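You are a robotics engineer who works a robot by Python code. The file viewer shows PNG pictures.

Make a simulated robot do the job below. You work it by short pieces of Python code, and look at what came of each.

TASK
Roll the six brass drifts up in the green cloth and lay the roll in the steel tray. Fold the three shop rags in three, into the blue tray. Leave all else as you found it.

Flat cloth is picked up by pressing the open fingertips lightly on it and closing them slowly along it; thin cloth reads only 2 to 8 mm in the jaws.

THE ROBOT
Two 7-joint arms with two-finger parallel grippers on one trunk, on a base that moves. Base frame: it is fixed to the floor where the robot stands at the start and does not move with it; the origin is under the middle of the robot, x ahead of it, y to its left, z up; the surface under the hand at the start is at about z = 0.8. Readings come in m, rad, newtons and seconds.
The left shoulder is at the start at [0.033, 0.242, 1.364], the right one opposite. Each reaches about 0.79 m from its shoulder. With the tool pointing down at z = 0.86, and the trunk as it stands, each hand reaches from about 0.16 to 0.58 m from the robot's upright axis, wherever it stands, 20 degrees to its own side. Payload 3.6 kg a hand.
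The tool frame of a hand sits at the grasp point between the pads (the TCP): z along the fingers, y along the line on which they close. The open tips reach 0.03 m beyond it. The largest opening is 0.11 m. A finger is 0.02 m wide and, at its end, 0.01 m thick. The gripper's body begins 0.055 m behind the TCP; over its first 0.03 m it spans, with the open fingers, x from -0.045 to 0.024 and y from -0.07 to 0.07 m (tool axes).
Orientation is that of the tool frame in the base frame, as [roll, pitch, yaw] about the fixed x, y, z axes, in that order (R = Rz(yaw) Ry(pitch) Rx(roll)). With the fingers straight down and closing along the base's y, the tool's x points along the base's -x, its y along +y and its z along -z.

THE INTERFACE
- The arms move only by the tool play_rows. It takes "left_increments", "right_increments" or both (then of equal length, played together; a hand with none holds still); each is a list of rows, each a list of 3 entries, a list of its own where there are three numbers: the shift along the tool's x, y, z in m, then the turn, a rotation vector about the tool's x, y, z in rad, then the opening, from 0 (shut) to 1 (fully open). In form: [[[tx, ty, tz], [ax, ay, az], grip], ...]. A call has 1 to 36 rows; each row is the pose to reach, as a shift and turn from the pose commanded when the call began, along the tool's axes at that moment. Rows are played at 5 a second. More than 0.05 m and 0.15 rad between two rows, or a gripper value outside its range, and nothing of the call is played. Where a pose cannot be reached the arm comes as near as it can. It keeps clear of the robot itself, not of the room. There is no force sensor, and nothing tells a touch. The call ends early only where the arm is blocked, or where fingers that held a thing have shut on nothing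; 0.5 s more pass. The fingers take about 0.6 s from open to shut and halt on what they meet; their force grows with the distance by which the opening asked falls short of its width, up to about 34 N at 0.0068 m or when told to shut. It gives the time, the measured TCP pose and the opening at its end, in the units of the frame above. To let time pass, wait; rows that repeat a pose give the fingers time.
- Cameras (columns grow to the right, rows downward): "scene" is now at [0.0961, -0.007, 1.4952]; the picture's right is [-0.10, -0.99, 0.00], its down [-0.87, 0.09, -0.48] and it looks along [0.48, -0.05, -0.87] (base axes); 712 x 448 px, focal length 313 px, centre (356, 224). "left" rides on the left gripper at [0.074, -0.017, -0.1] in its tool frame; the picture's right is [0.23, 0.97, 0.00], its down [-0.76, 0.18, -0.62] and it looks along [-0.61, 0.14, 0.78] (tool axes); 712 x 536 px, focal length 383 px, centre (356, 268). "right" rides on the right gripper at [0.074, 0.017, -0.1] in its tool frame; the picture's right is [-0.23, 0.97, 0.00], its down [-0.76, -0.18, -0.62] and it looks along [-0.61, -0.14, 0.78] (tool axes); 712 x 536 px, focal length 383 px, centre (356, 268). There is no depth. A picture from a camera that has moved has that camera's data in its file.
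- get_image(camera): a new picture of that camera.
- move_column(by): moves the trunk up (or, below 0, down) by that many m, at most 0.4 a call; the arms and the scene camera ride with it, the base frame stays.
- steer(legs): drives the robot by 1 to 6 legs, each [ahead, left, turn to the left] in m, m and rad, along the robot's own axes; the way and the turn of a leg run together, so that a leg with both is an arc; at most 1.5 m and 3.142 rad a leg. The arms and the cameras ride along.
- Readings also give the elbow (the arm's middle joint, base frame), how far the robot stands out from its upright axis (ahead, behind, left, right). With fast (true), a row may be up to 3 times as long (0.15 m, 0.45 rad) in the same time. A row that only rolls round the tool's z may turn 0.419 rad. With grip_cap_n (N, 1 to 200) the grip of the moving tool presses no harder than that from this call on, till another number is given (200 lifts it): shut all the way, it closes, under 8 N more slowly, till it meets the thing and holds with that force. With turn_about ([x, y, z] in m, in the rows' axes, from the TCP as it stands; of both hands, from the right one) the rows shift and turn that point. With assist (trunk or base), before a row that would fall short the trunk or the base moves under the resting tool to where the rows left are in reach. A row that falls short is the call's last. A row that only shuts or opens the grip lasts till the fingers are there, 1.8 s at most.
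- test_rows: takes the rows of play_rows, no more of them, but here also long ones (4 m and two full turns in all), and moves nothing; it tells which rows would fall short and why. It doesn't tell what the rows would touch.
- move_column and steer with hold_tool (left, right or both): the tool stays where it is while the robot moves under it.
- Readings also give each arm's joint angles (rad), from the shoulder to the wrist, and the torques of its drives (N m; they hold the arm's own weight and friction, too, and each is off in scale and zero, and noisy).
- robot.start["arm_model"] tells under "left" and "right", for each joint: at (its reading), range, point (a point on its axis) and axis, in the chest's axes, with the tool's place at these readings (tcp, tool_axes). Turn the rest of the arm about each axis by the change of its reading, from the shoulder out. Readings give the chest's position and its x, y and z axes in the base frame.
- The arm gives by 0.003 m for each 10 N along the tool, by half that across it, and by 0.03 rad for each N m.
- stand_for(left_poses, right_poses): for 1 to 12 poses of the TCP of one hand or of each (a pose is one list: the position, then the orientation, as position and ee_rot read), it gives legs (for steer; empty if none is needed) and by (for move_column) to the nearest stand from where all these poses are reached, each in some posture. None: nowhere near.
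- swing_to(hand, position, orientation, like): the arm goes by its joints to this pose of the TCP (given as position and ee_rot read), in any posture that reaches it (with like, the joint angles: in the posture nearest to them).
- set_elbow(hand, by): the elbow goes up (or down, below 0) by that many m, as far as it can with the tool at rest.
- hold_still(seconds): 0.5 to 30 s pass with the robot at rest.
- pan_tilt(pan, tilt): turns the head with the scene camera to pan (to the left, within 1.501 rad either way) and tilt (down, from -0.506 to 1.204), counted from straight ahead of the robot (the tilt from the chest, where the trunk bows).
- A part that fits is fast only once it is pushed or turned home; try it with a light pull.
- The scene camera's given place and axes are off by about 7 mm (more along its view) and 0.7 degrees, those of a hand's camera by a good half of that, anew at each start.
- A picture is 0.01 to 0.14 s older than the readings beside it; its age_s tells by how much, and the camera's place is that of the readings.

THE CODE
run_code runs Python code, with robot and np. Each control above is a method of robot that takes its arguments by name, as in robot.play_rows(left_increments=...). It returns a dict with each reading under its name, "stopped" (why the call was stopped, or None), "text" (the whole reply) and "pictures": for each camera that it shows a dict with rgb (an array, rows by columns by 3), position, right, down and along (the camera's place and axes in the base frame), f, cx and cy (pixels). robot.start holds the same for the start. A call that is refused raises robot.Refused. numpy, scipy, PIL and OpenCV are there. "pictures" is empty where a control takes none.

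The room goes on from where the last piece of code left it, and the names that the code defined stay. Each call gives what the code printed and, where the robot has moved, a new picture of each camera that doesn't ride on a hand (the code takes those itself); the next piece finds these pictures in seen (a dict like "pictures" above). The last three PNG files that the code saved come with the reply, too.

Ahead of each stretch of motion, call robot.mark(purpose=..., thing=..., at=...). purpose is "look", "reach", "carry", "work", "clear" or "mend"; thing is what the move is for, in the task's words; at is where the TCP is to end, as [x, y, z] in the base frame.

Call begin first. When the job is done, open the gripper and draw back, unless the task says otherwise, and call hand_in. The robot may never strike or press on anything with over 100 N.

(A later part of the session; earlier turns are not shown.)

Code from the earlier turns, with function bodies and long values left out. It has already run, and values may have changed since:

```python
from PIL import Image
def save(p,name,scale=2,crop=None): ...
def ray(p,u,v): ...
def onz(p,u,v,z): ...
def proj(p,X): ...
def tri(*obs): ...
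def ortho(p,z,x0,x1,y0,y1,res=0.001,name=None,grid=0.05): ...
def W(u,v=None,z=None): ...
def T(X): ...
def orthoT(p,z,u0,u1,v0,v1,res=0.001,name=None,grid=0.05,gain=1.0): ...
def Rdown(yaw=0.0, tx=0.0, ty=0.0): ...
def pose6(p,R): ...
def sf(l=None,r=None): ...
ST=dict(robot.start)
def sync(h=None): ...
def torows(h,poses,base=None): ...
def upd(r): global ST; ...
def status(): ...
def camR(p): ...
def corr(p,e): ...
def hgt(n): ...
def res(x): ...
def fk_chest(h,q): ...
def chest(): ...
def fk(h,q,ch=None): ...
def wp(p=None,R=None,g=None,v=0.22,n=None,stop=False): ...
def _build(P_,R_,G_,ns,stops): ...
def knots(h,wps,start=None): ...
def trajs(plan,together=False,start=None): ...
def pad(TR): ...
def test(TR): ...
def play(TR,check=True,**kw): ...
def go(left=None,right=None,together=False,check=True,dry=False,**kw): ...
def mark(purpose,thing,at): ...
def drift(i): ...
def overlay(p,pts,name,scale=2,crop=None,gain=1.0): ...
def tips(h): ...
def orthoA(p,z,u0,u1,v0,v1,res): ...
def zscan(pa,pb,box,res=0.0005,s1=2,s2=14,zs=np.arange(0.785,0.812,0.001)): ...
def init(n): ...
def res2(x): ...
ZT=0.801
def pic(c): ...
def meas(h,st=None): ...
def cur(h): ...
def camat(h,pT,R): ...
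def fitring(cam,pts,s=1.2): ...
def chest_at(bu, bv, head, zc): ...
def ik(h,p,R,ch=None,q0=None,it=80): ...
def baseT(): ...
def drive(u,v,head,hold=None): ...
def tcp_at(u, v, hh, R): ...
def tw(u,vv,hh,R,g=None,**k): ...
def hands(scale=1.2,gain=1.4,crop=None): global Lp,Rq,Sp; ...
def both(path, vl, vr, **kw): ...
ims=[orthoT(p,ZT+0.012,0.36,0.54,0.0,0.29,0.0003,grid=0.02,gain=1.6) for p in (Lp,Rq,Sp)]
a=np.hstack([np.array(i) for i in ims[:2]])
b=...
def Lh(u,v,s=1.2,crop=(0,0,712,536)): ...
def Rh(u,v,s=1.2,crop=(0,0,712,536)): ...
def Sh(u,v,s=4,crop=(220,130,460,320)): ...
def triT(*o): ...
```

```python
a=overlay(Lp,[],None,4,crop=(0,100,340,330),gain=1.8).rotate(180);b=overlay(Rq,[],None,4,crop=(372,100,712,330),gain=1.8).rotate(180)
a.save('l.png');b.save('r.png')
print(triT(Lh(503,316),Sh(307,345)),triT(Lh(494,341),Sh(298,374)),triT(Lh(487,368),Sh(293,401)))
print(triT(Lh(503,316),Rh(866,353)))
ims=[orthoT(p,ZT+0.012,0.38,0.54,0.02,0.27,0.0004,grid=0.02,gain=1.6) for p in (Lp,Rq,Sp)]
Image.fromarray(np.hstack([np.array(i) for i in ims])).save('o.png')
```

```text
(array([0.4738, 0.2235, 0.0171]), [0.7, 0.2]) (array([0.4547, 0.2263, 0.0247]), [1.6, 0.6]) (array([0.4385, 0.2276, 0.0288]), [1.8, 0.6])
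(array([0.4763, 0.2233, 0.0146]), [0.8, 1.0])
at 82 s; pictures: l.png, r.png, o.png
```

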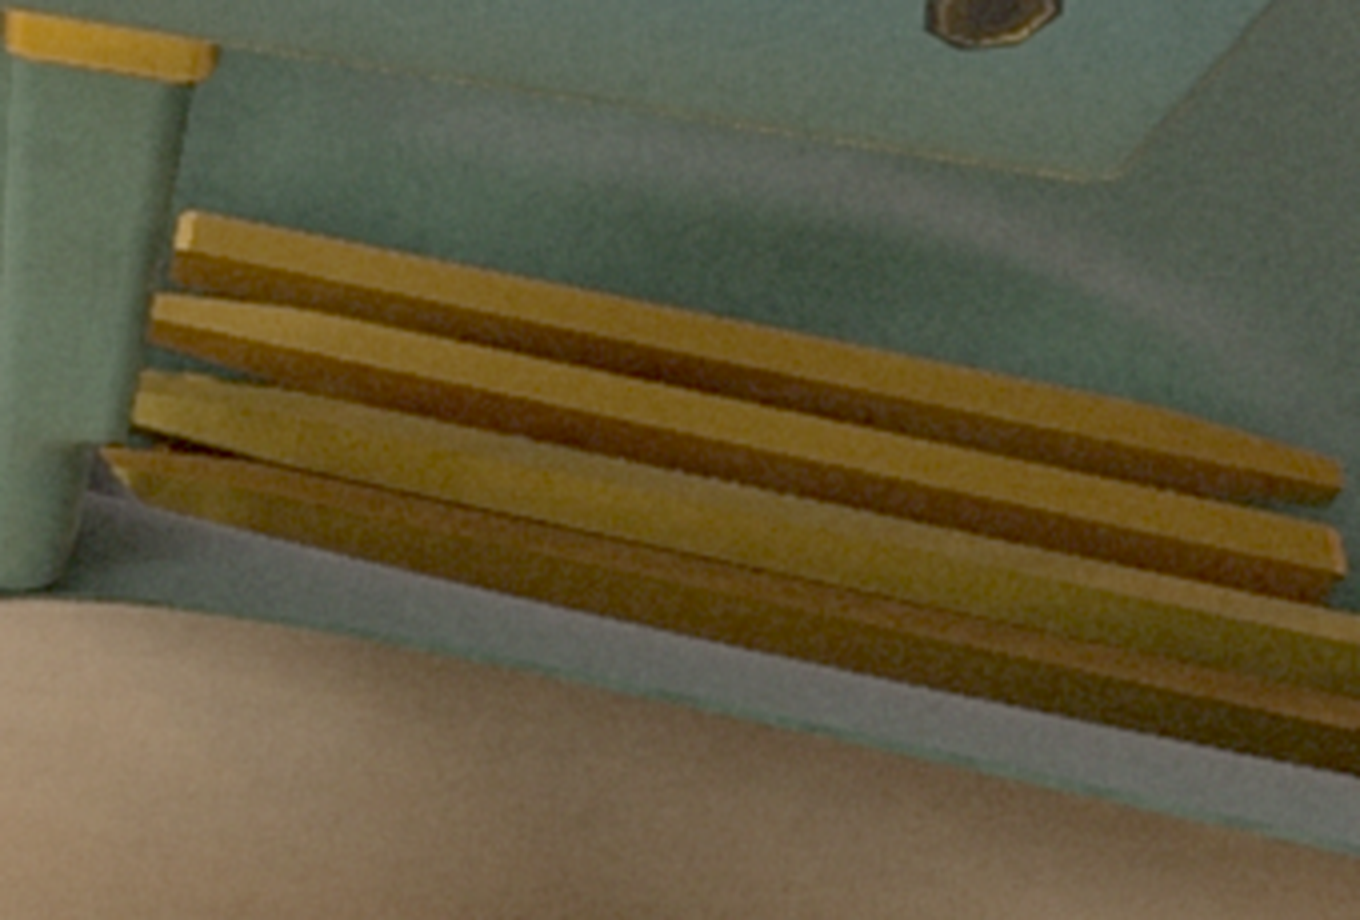

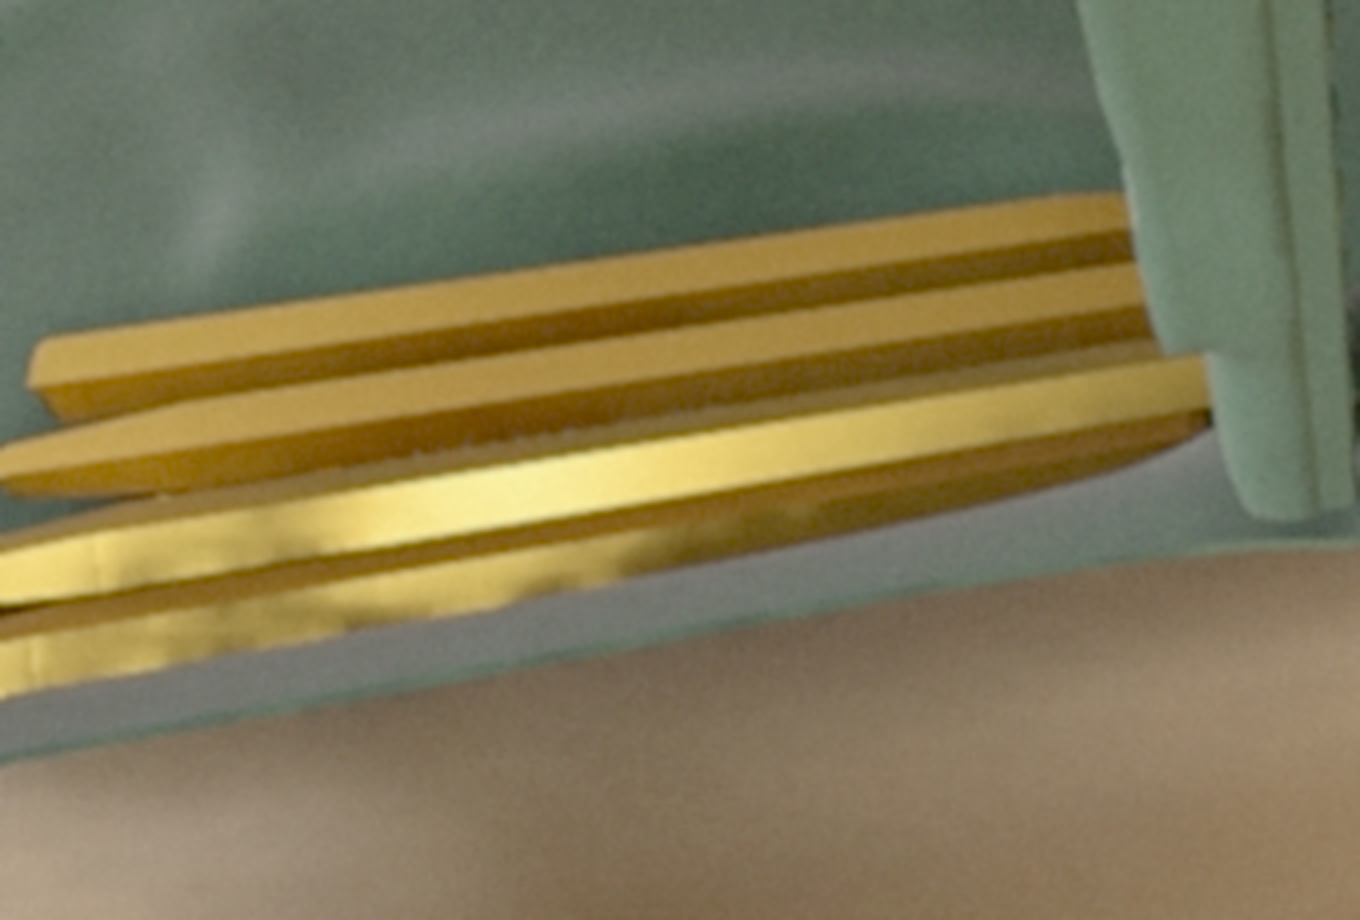

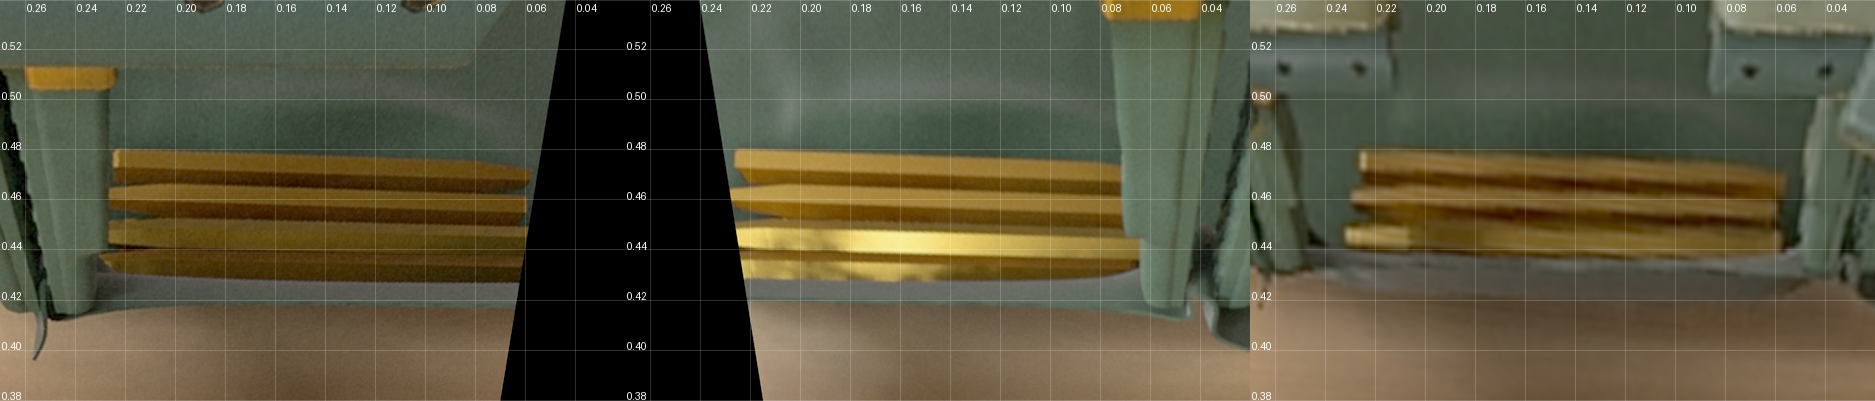

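```python
mark('work','green cloth',tcp_at(0.495,0.243,0.035,Rdown(0,38)))
r=both([(0.44,0.086,20,0.001,dict(v=0.1)),(0.475,0.066,30,0.002,dict(v=0.1)),(0.495,0.038,36,0.003,dict(v=0.08))],0.242,0.048); status(); hands(1.2)
overlay(Sp,[],'s.png',4,crop=(220,130,460,320),gain=1.4)
```

```text
left T [0.5136 0.2441 0.8691] open 0.0023 err [ 0.  -0.9 -1. ] ang 0.005 q [1.253, 0.075, -1.272, 0.721, 2.426, -2.478, 1.614]
right T [0.5119 0.046  0.8698] open 0.007 err [ 0.3  1.  -0.3] ang 0.007 q [1.244, 0.131, -1.279, 0.78, 2.435, -2.464, 1.618]
base T [0.028 0.149] head 0.2 chest [0.074 0.15  1.214] t 83.7
at 84 s; pictures: scene, h.png, s.png
```

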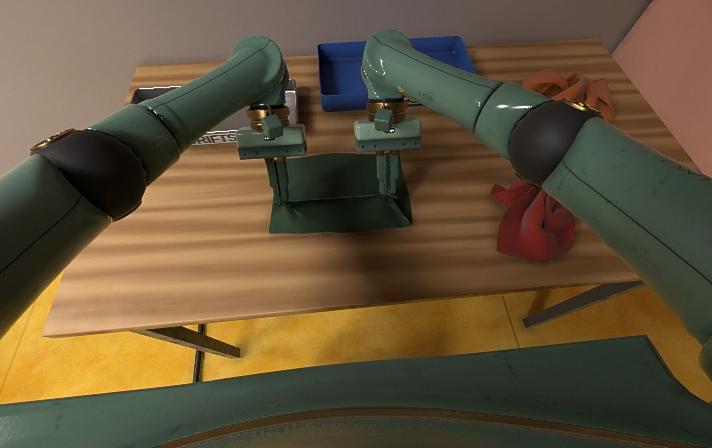

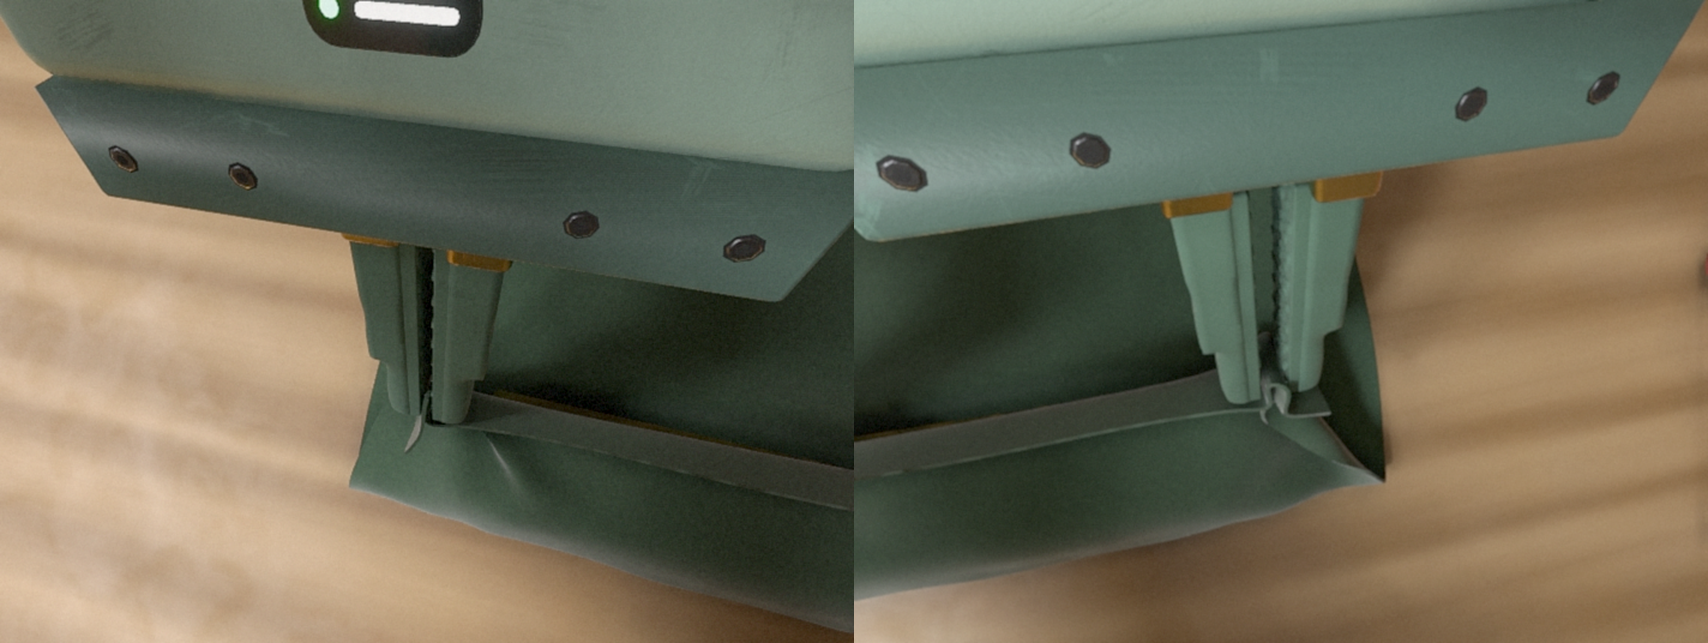

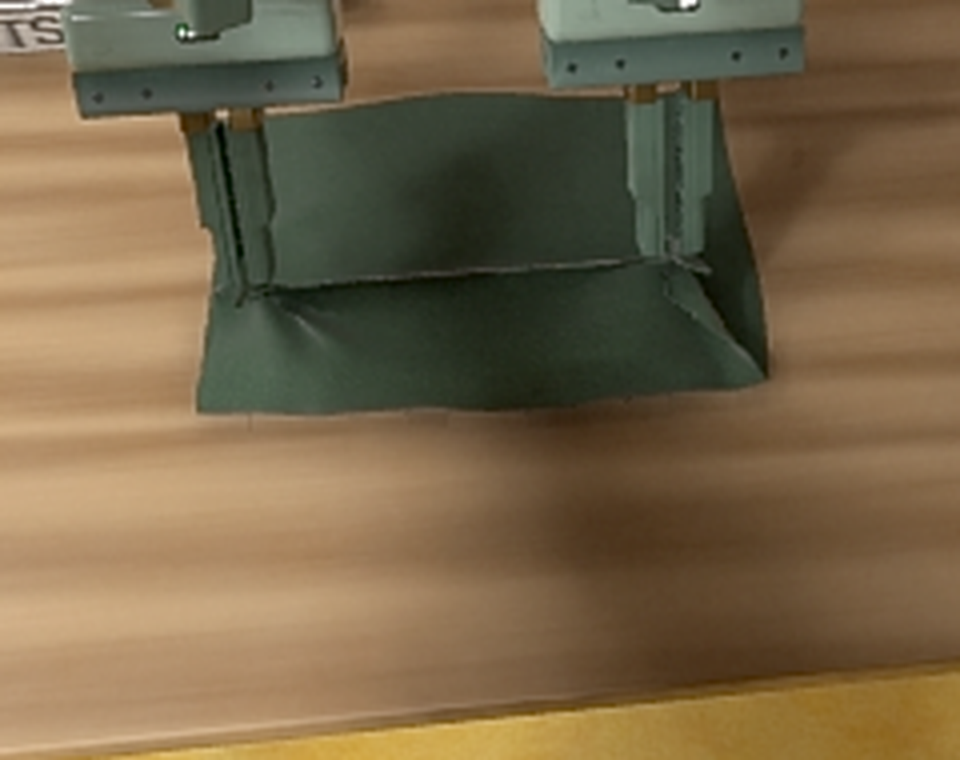

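```python
ims=[orthoT(p,ZT+0.012,0.40,0.56,-0.01,0.30,0.0003,grid=0.02,gain=1.9) for p in (Lp,Rq,Sp)]
Image.fromarray(np.vstack([np.array(i) for i in ims])).save('o.png')
print(ST['left_joint torques'],ST['right_joint torques'])
```

```text
[17.73, -0.47, 3.71, 2.5, -0.4, -0.57, -0.07] [16.35, 0.77, 3.62, 1.75, -0.21, -0.3, -0.01]
at 84 s; pictures: o.png
```

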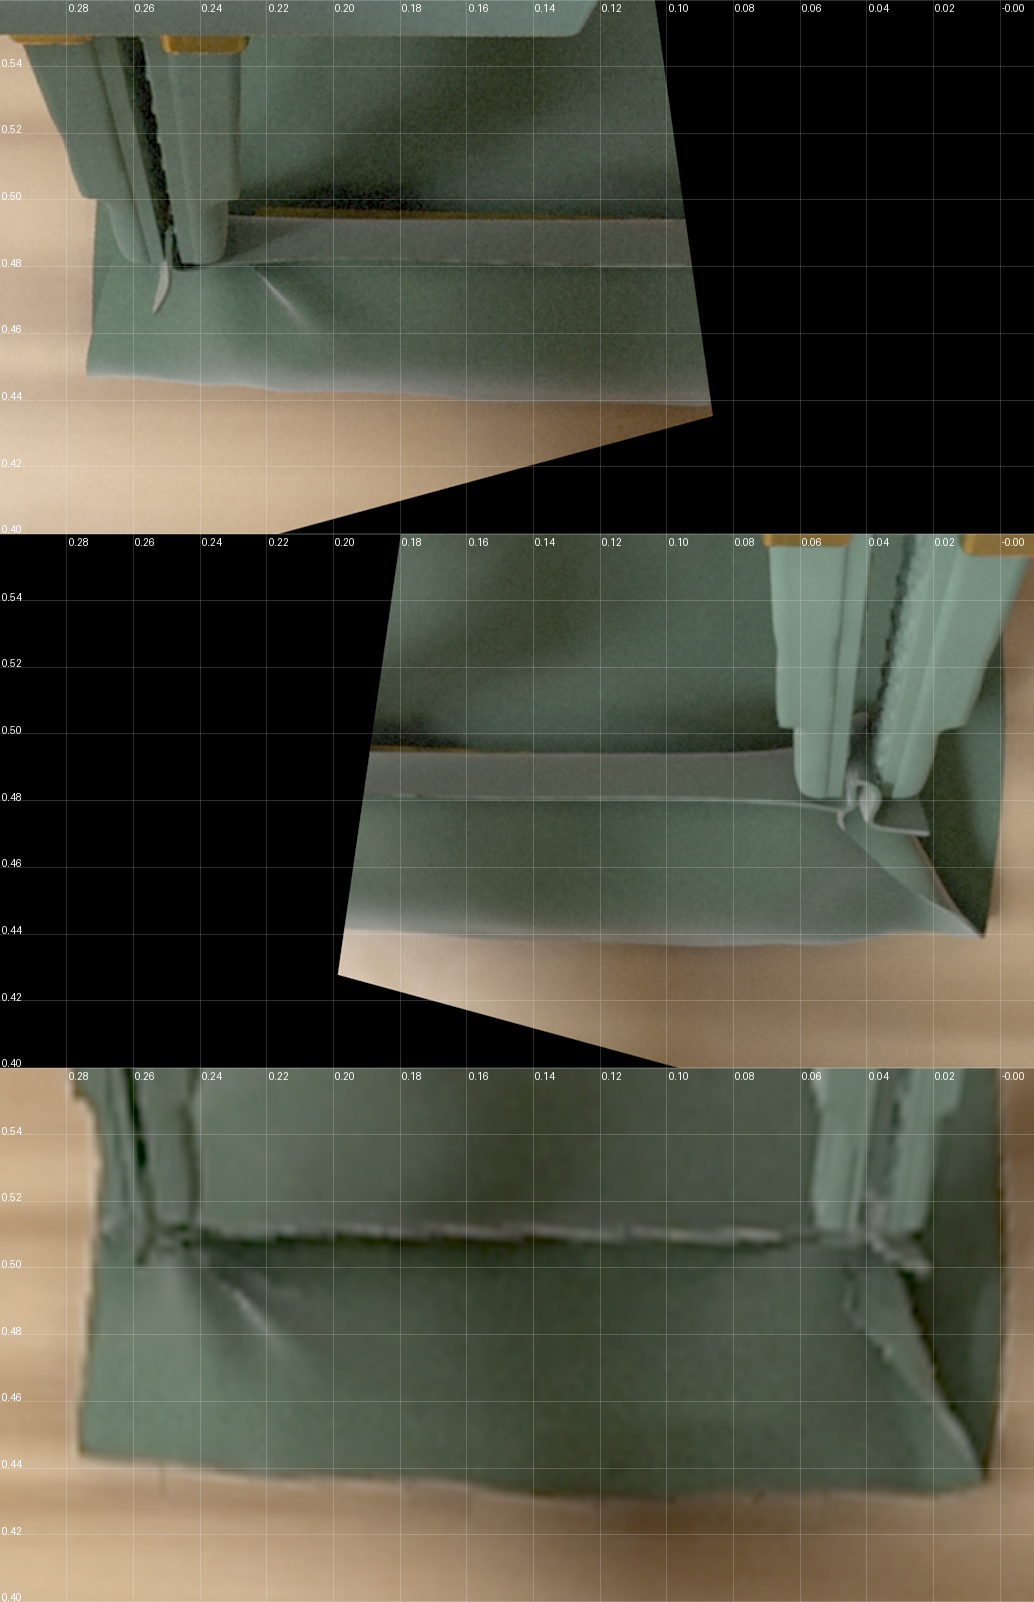

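```python
r=both([(0.503,0.02,40,0.007,dict(v=0.05)),(0.501,0.004,40,0.009,dict(v=0.04))],0.242,0.047); status(); hands(1.2)
ims=[orthoT(p,ZT+0.012,0.40,0.56,-0.01,0.30,0.0004,grid=0.02,gain=1.9) for p in (Lp,Rq,Sp)]
Image.fromarray(np.vstack([np.array(i) for i in ims])).save('o.png')
```

```text
NOT PLAYED 6 left hand would fall short: row 3, 4, 5, 6 (row 3: the arm is stretched; short by 0.005 m and 0.017 rad; the last pose is in reach with the trunk moved by -0.1 m; with assist the robot looks for a place from which the rows are in reach)
right hand would fall short: row 5, 6 (row 5: the arm is stretched; short by 0.007 m and 0.0 rad; the last pose is in reach with the trunk moved by -0.1 m; with assist the robot looks for a place from which the rows are in reach)
Traceback (most recent call last):
  File "code43", line 2, in <module>
    r=both([(0.503,0.02,40,0.007,dict(v=0.05)),(0.501,0.004,40,0.009,dict(v=0.04))],0.242,0.047); status(); hands(1.2)
  File "code37", line 7, in both
    return go(Lw,Rw,together=True,**kw)
  File "code10", line 69, in go
    return play(TR,check,**kw)
  File "code10", line 55, in play
    if not ok: print('NOT PLAYED',n,txt); raise RuntimeError('unreachable')
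                                          ^^^^^^^^^^^^^^^^^^^^^^^^^^^^^^^^^
RuntimeError: unreachable
at 84 s; pictures: scene
```

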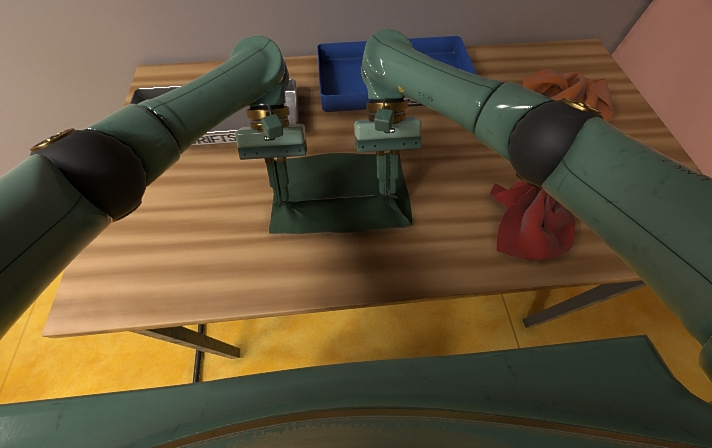

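```python
r=both([(0.503,0.02,33,0.007,dict(v=0.05)),(0.501,0.004,31,0.009,dict(v=0.04))],0.242,0.047); status(); hands(1.2)
ims=[orthoT(p,ZT+0.012,0.40,0.56,-0.01,0.30,0.0004,grid=0.02,gain=1.9) for p in (Lp,Rq,Sp)]
Image.fromarray(np.vstack([np.array(i) for i in ims])).save('o.png')
```

```text
left T [0.5178 0.247  0.8384] open 0.0023 err [ 0.3 -4.   1.6] ang 0.021 q [1.192, 0.089, -1.223, 0.74, 2.197, -2.313, 1.471]
right T [0.5156 0.0412 0.837 ] open 0.007 err [0.2 3.2 0.1] ang 0.01 q [1.161, 0.136, -1.18, 0.799, 2.173, -2.339, 1.497]
base T [0.028 0.149] head 0.2 chest [0.074 0.15  1.214] t 85.4
at 85 s; pictures: scene, h.png, o.png
```

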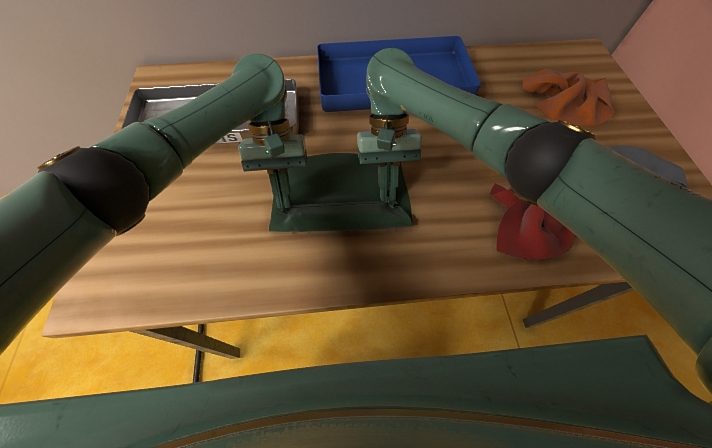

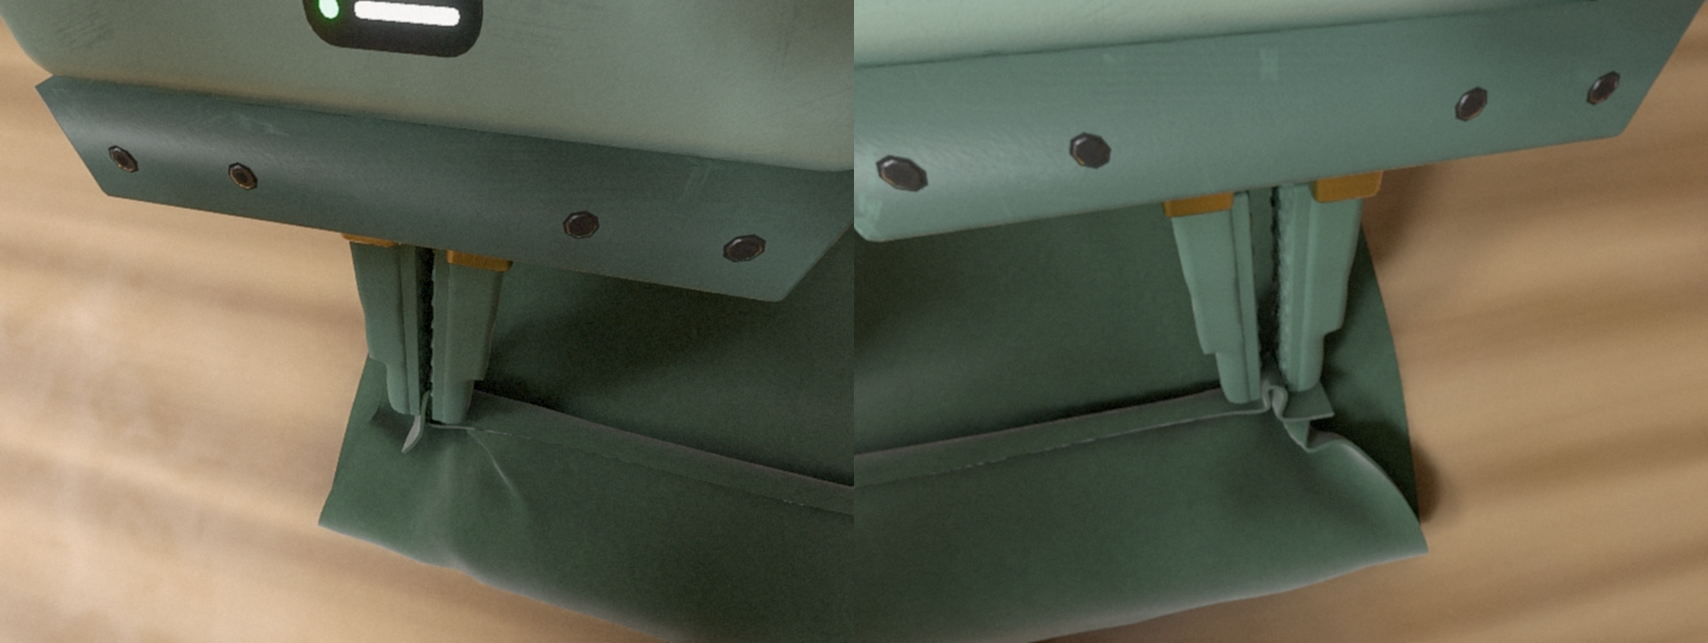

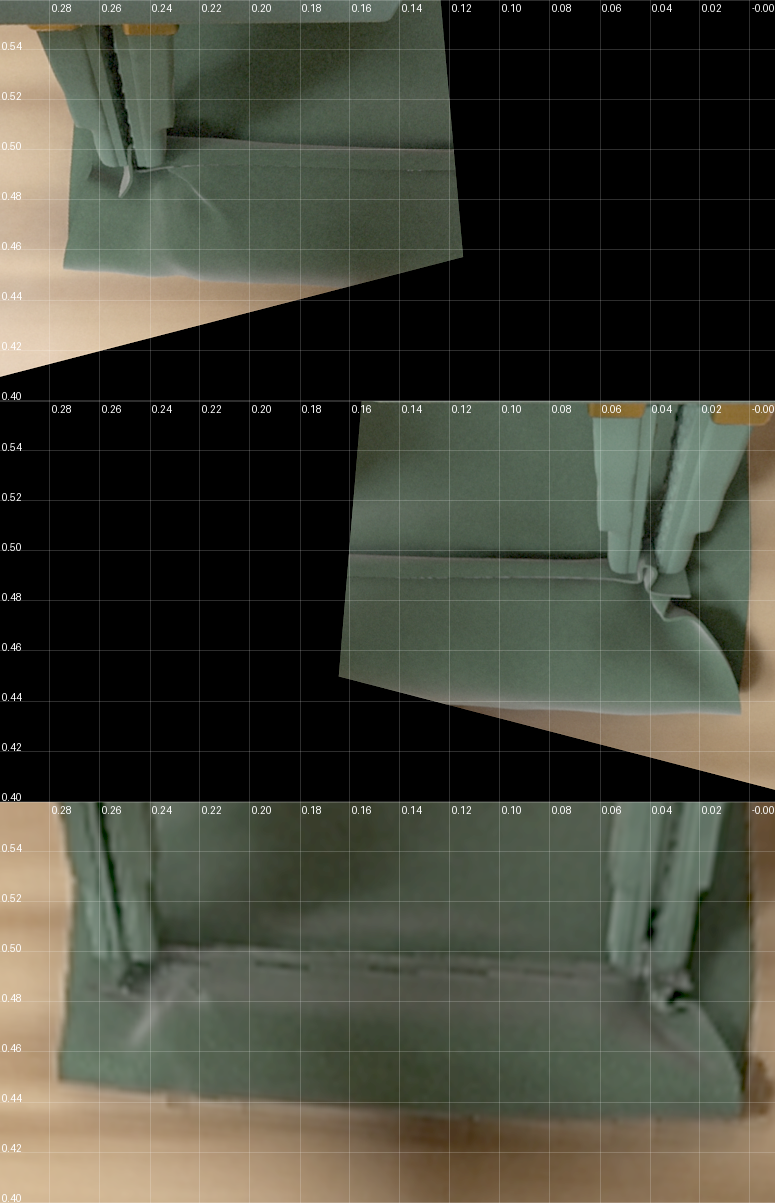

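```python
mark('work','green cloth',tcp_at(0.482,0.249,0.003,Rdown(0,35)))
r=both([(0.497,0.003,32,0.0075,dict(n=2)),(0.481,0.003,35,0.0075,dict(v=0.02))],0.242,0.047); status(); hands(1.2)
ims=[orthoT(p,ZT+0.012,0.40,0.56,-0.01,0.30,0.0004,grid=0.02,gain=1.9) for p in (Lp,Rq,Sp)]
Image.fromarray(np.vstack([np.array(i) for i in ims])).save('o.png')
```

```text
left T [0.501  0.2465 0.8371] open 0.0023 err [ 1.8 -3.   1.8] ang 0.009 q [1.178, 0.108, -1.251, 0.785, 2.293, -2.37, 1.55]
right T [0.4986 0.0426 0.8371] open 0.0066 err [1.4 3.1 1.8] ang 0.01 q [1.15, 0.155, -1.213, 0.84, 2.279, -2.395, 1.576]
base T [0.028 0.149] head 0.2 chest [0.074 0.149 1.214] t 87.0
at 87 s; pictures: scene, h.png, o.png
```

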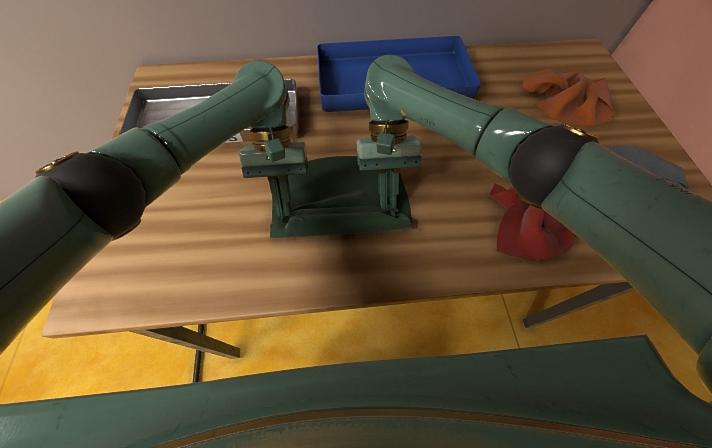

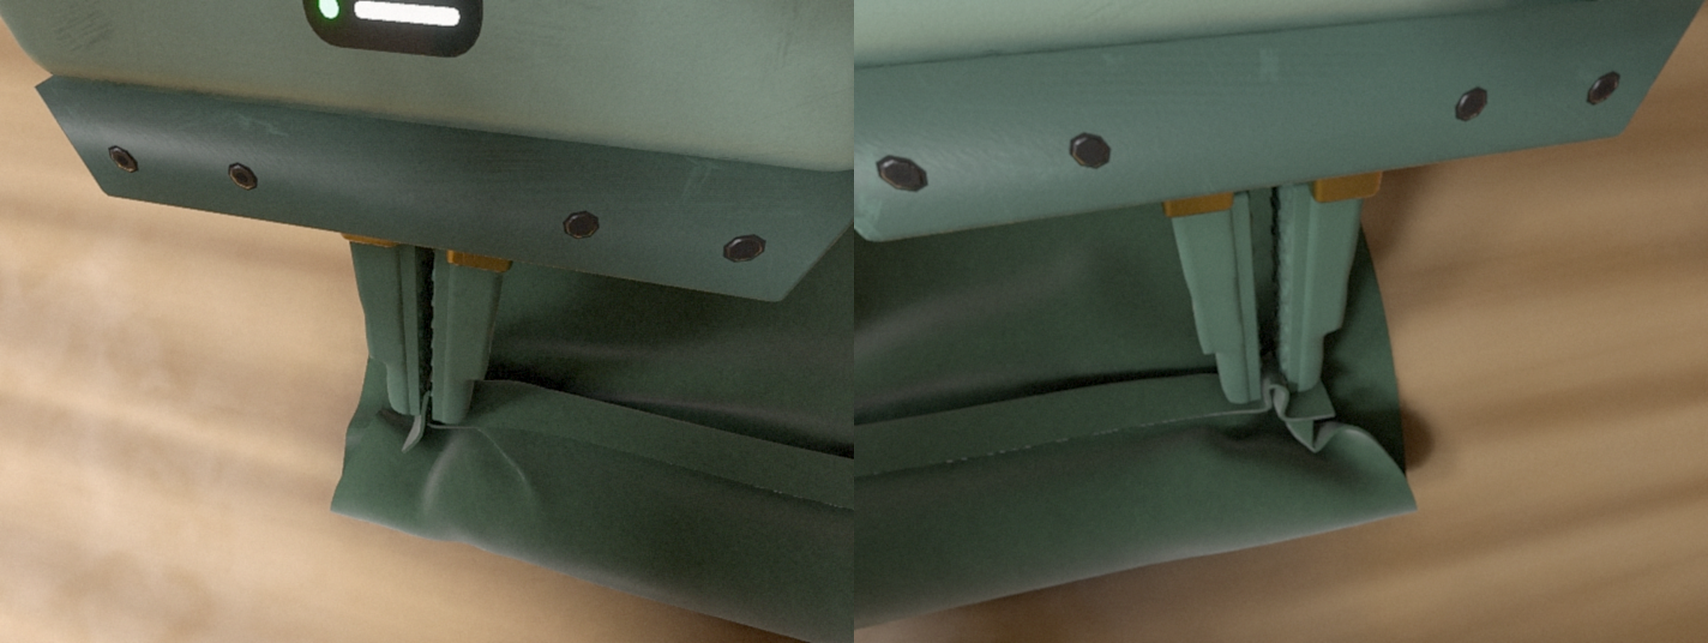

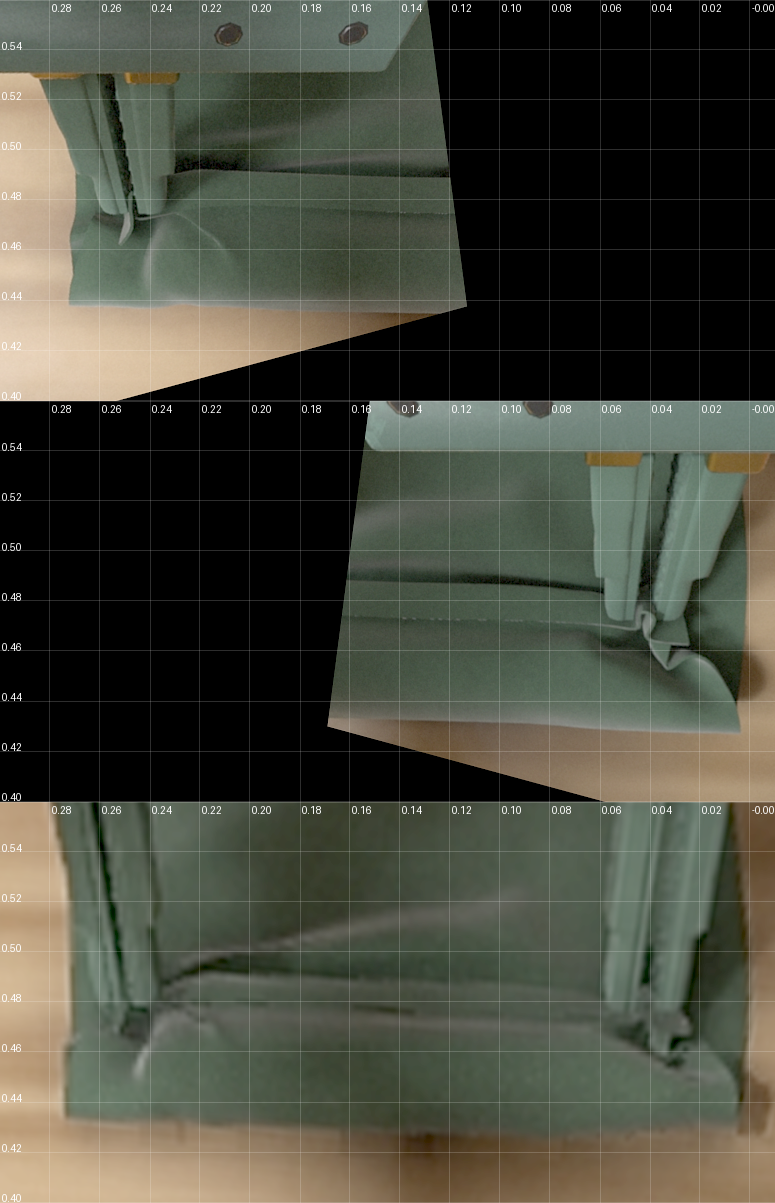

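```python
mark('clear','green cloth',tcp_at(0.58,0.25,0.05,Rdown(0,5)))
r=both([(0.486,0.007,34,0.005,dict(n=1)),(0.487,0.008,34,0.014,dict(g=0.024,n=4)),(0.50,0.035,28,0.016,dict(g=0.03,v=0.08)),(0.58,0.055,3,0.008,dict(g=0.038))],0.242,0.047); status(); hands(1.2)
orthoT(Sp,ZT+0.008,0.38,0.68,-0.04,0.32,0.0003,'o.png',grid=0.02,gain=1.9)
```

```text
left T [0.5827 0.2499 0.8876] open 0.0374 err [ 0.1 -0.1  0.2] ang 0.004 q [1.196, 0.23, -1.119, 1.15, 1.737, -2.073, 1.491]
right T [0.5809 0.0394 0.8873] open 0.0374 err [ 0.4  0.4 -0.2] ang 0.004 q [1.164, 0.272, -1.08, 1.197, 1.721, -2.087, 1.487]
base T [0.028 0.149] head 0.2 chest [0.074 0.15  1.214] t 90.7
at 91 s; pictures: scene, h.png, o.png
```

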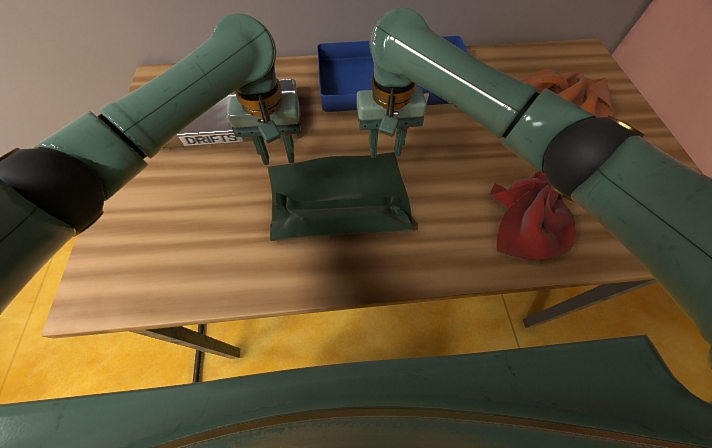

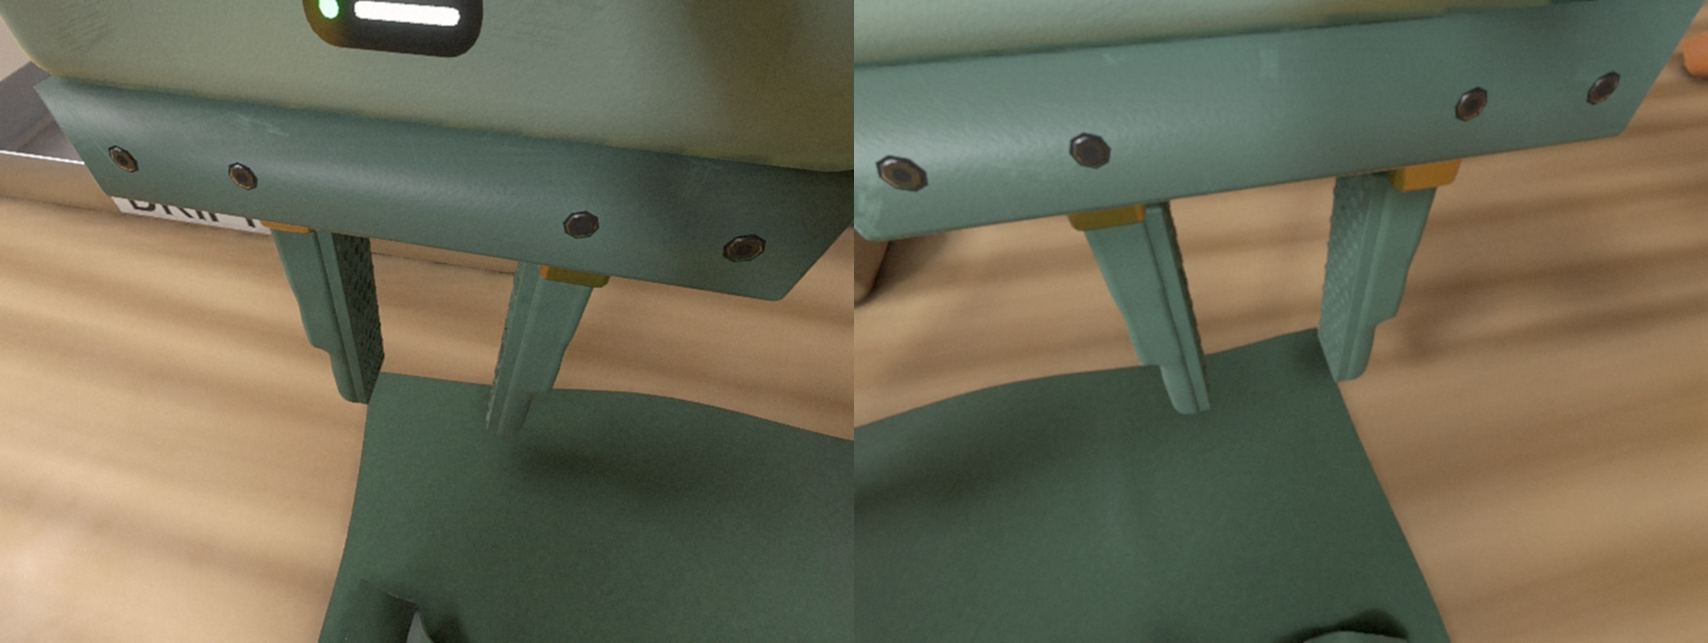

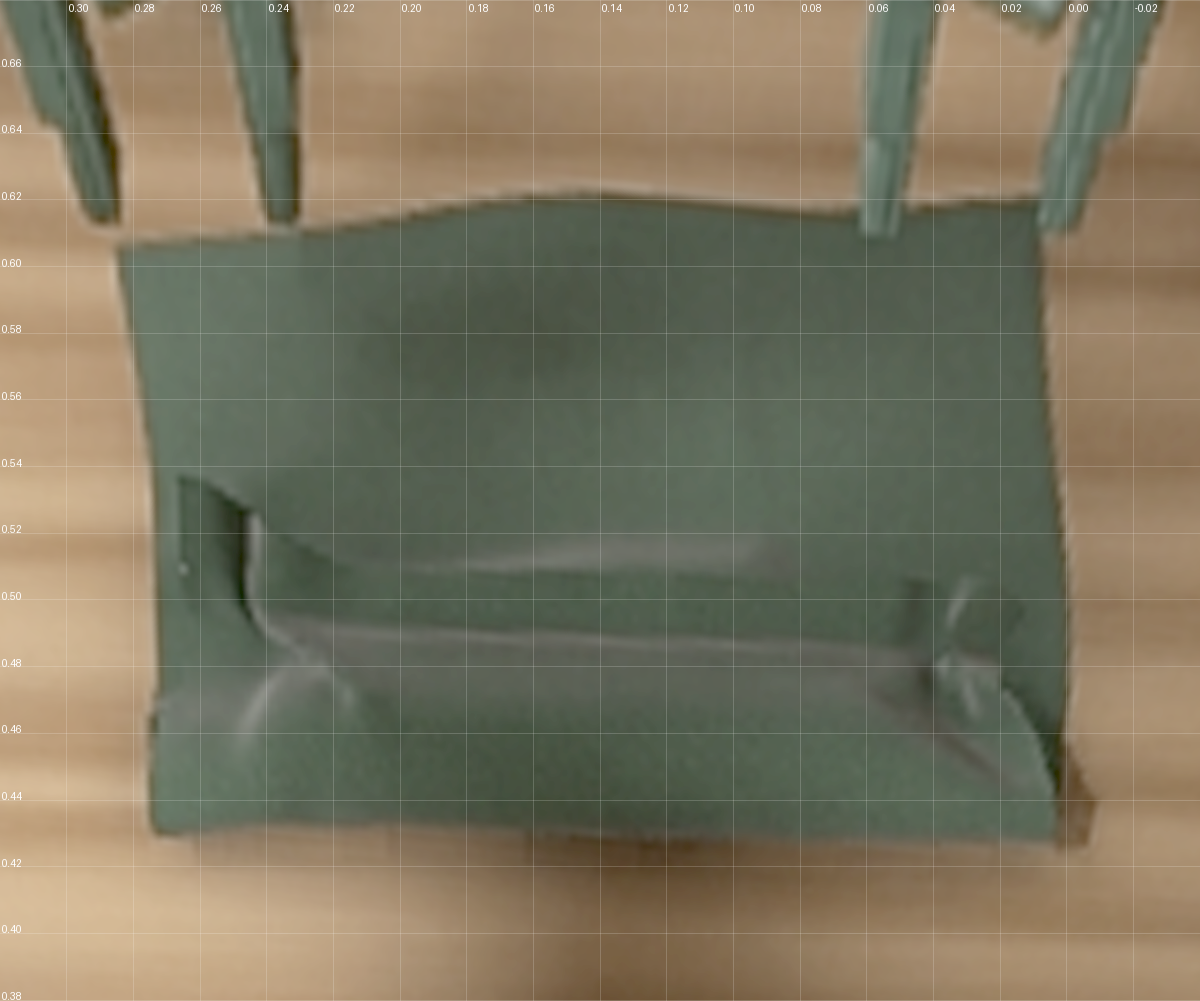

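```python
R0_=Rdown(0,0)
mark('reach','green cloth',tcp_at(0.599,0.254,0,R0_))
Lw=[tw(0.598,0.254,0.010,R0_,0.036,v=0.1),tw(0.599,0.254,-0.0012,R0_,v=0.025),wp(n=1)]
Rw=[tw(0.610,0.038,0.010,R0_,0.036,v=0.1),tw(0.611,0.038,-0.0012,R0_,v=0.025),wp(n=1)]
r=go(Lw,Rw,together=True); status(); hands(2,crop=(150,60,560,400))
```

```text
left T [0.5981 0.254  0.8319] open 0.0347 err [-0.9 -0.   1.1] ang 0.006 q [1.129, 0.176, -1.112, 0.986, 1.513, -1.841, 1.271]
right T [0.6116 0.0385 0.8332] open 0.0347 err [0.6 0.5 2.4] ang 0.006 q [1.136, 0.161, -1.072, 0.908, 1.471, -1.822, 1.204]
base T [0.028 0.149] head 0.2 chest [0.073 0.15  1.214] t 92.6
at 93 s; pictures: scene, h.png
```

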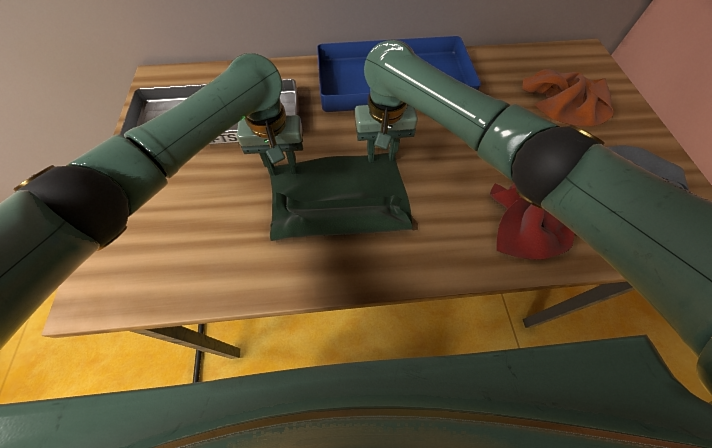

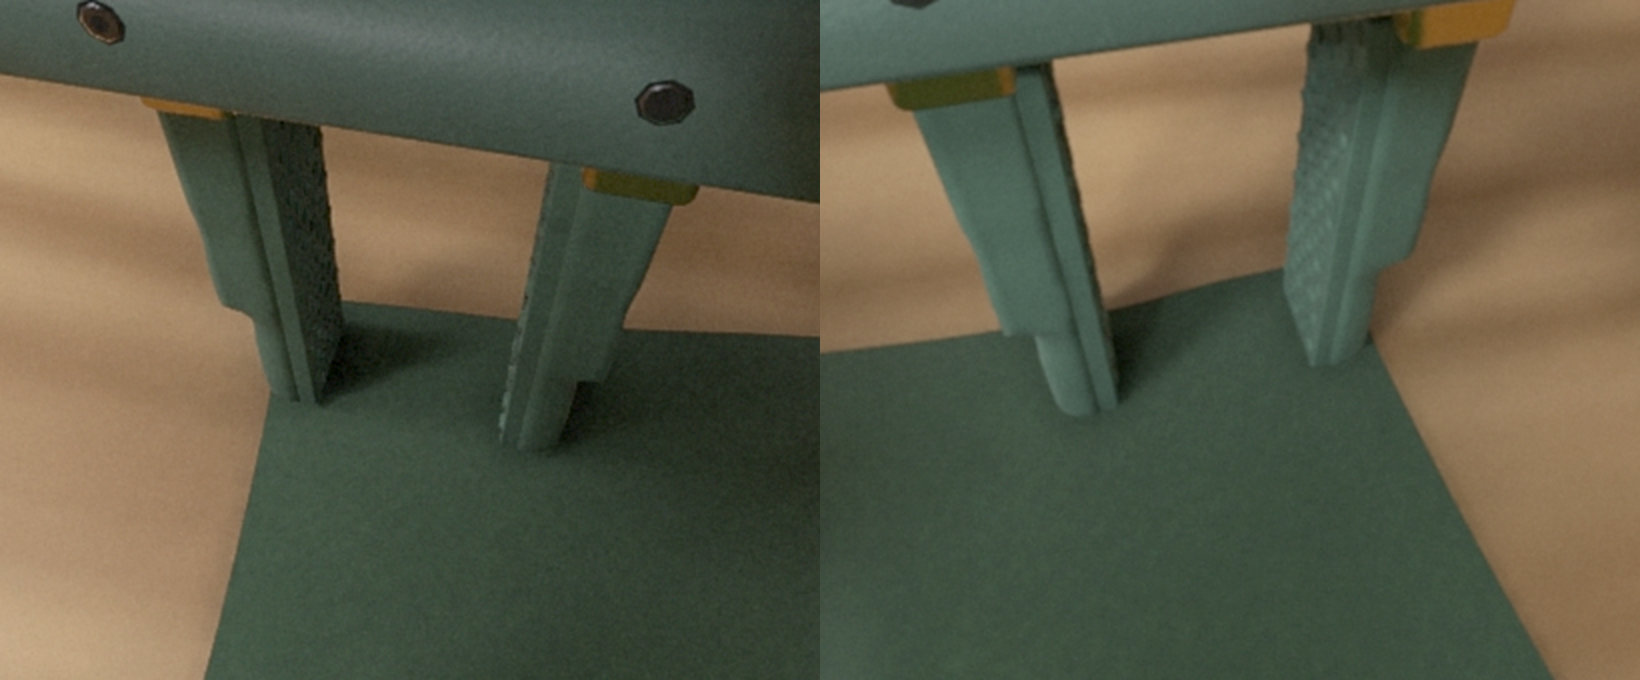

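```python
mark('work','green cloth',tcp_at(0.52,0.24,0.10,Rdown(0,-18)))
Lw=[tw(0.599,0.241,-0.002,R0_,0.004,n=7),wp(g=0,n=1),wp(n=1)]
Rw=[tw(0.611,0.051,-0.001,R0_,0.004,n=7),wp(g=0,n=1),wp(n=1)]
r=go(Lw,Rw,together=True); status()
assert min(ST['left_opening'],ST['right_opening'])>0.001
def arc(root,rad,ang): a=np.radians(ang); return root+rad*np.cos(a),rad*np.sin(a)
Lw=[];Rw=[]
for ang,t in ((20,-4),(45,-11),(70,-19)):
    u,hh=arc(0.484,0.110,ang); Lw.append(tw(u+0.004,0.241,hh,Rdown(0,t),v=0.1))
    u,hh=arc(0.482,0.122,ang); Rw.append(tw(u+0.004,0.050,hh,Rdown(0,t),v=0.1))
r=go(Lw,Rw,together=True); status(); hands(1.2)
overlay(Sp,[],'s.png',4,crop=(220,100,460,290),gain=1.7)
```

```text
left T [0.5983 0.2411 0.8319] open 0.0023 err [-0.7  0.1  1.9] ang 0.006 q [1.133, 0.145, -1.121, 0.967, 1.496, -1.834, 1.281]
right T [0.6118 0.0509 0.8332] open 0.0062 err [ 0.8 -0.1  2.2] ang 0.006 q [1.145, 0.124, -1.075, 0.873, 1.466, -1.82, 1.206]
base T [0.028 0.149] head 0.2 chest [0.073 0.15  1.214] t 95.2
left T [0.5152 0.2411 0.9368] open 0.0023 err [-0.6  0.1 -0.1] ang 0.002 q [1.112, 0.456, -1.18, 1.888, 1.503, -2.108, 1.923]
right T [0.5175 0.0506 0.9472] open 0.0062 err [-0.4  0.6 -1.1] ang 0.003 q [1.114, 0.485, -1.15, 1.904, 1.529, -2.128, 1.922]
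base T [0.028 0.149] head 0.2 chest [0.074 0.15  1.214] t 97.5
at 98 s; pictures: scene, h.png, s.png
```

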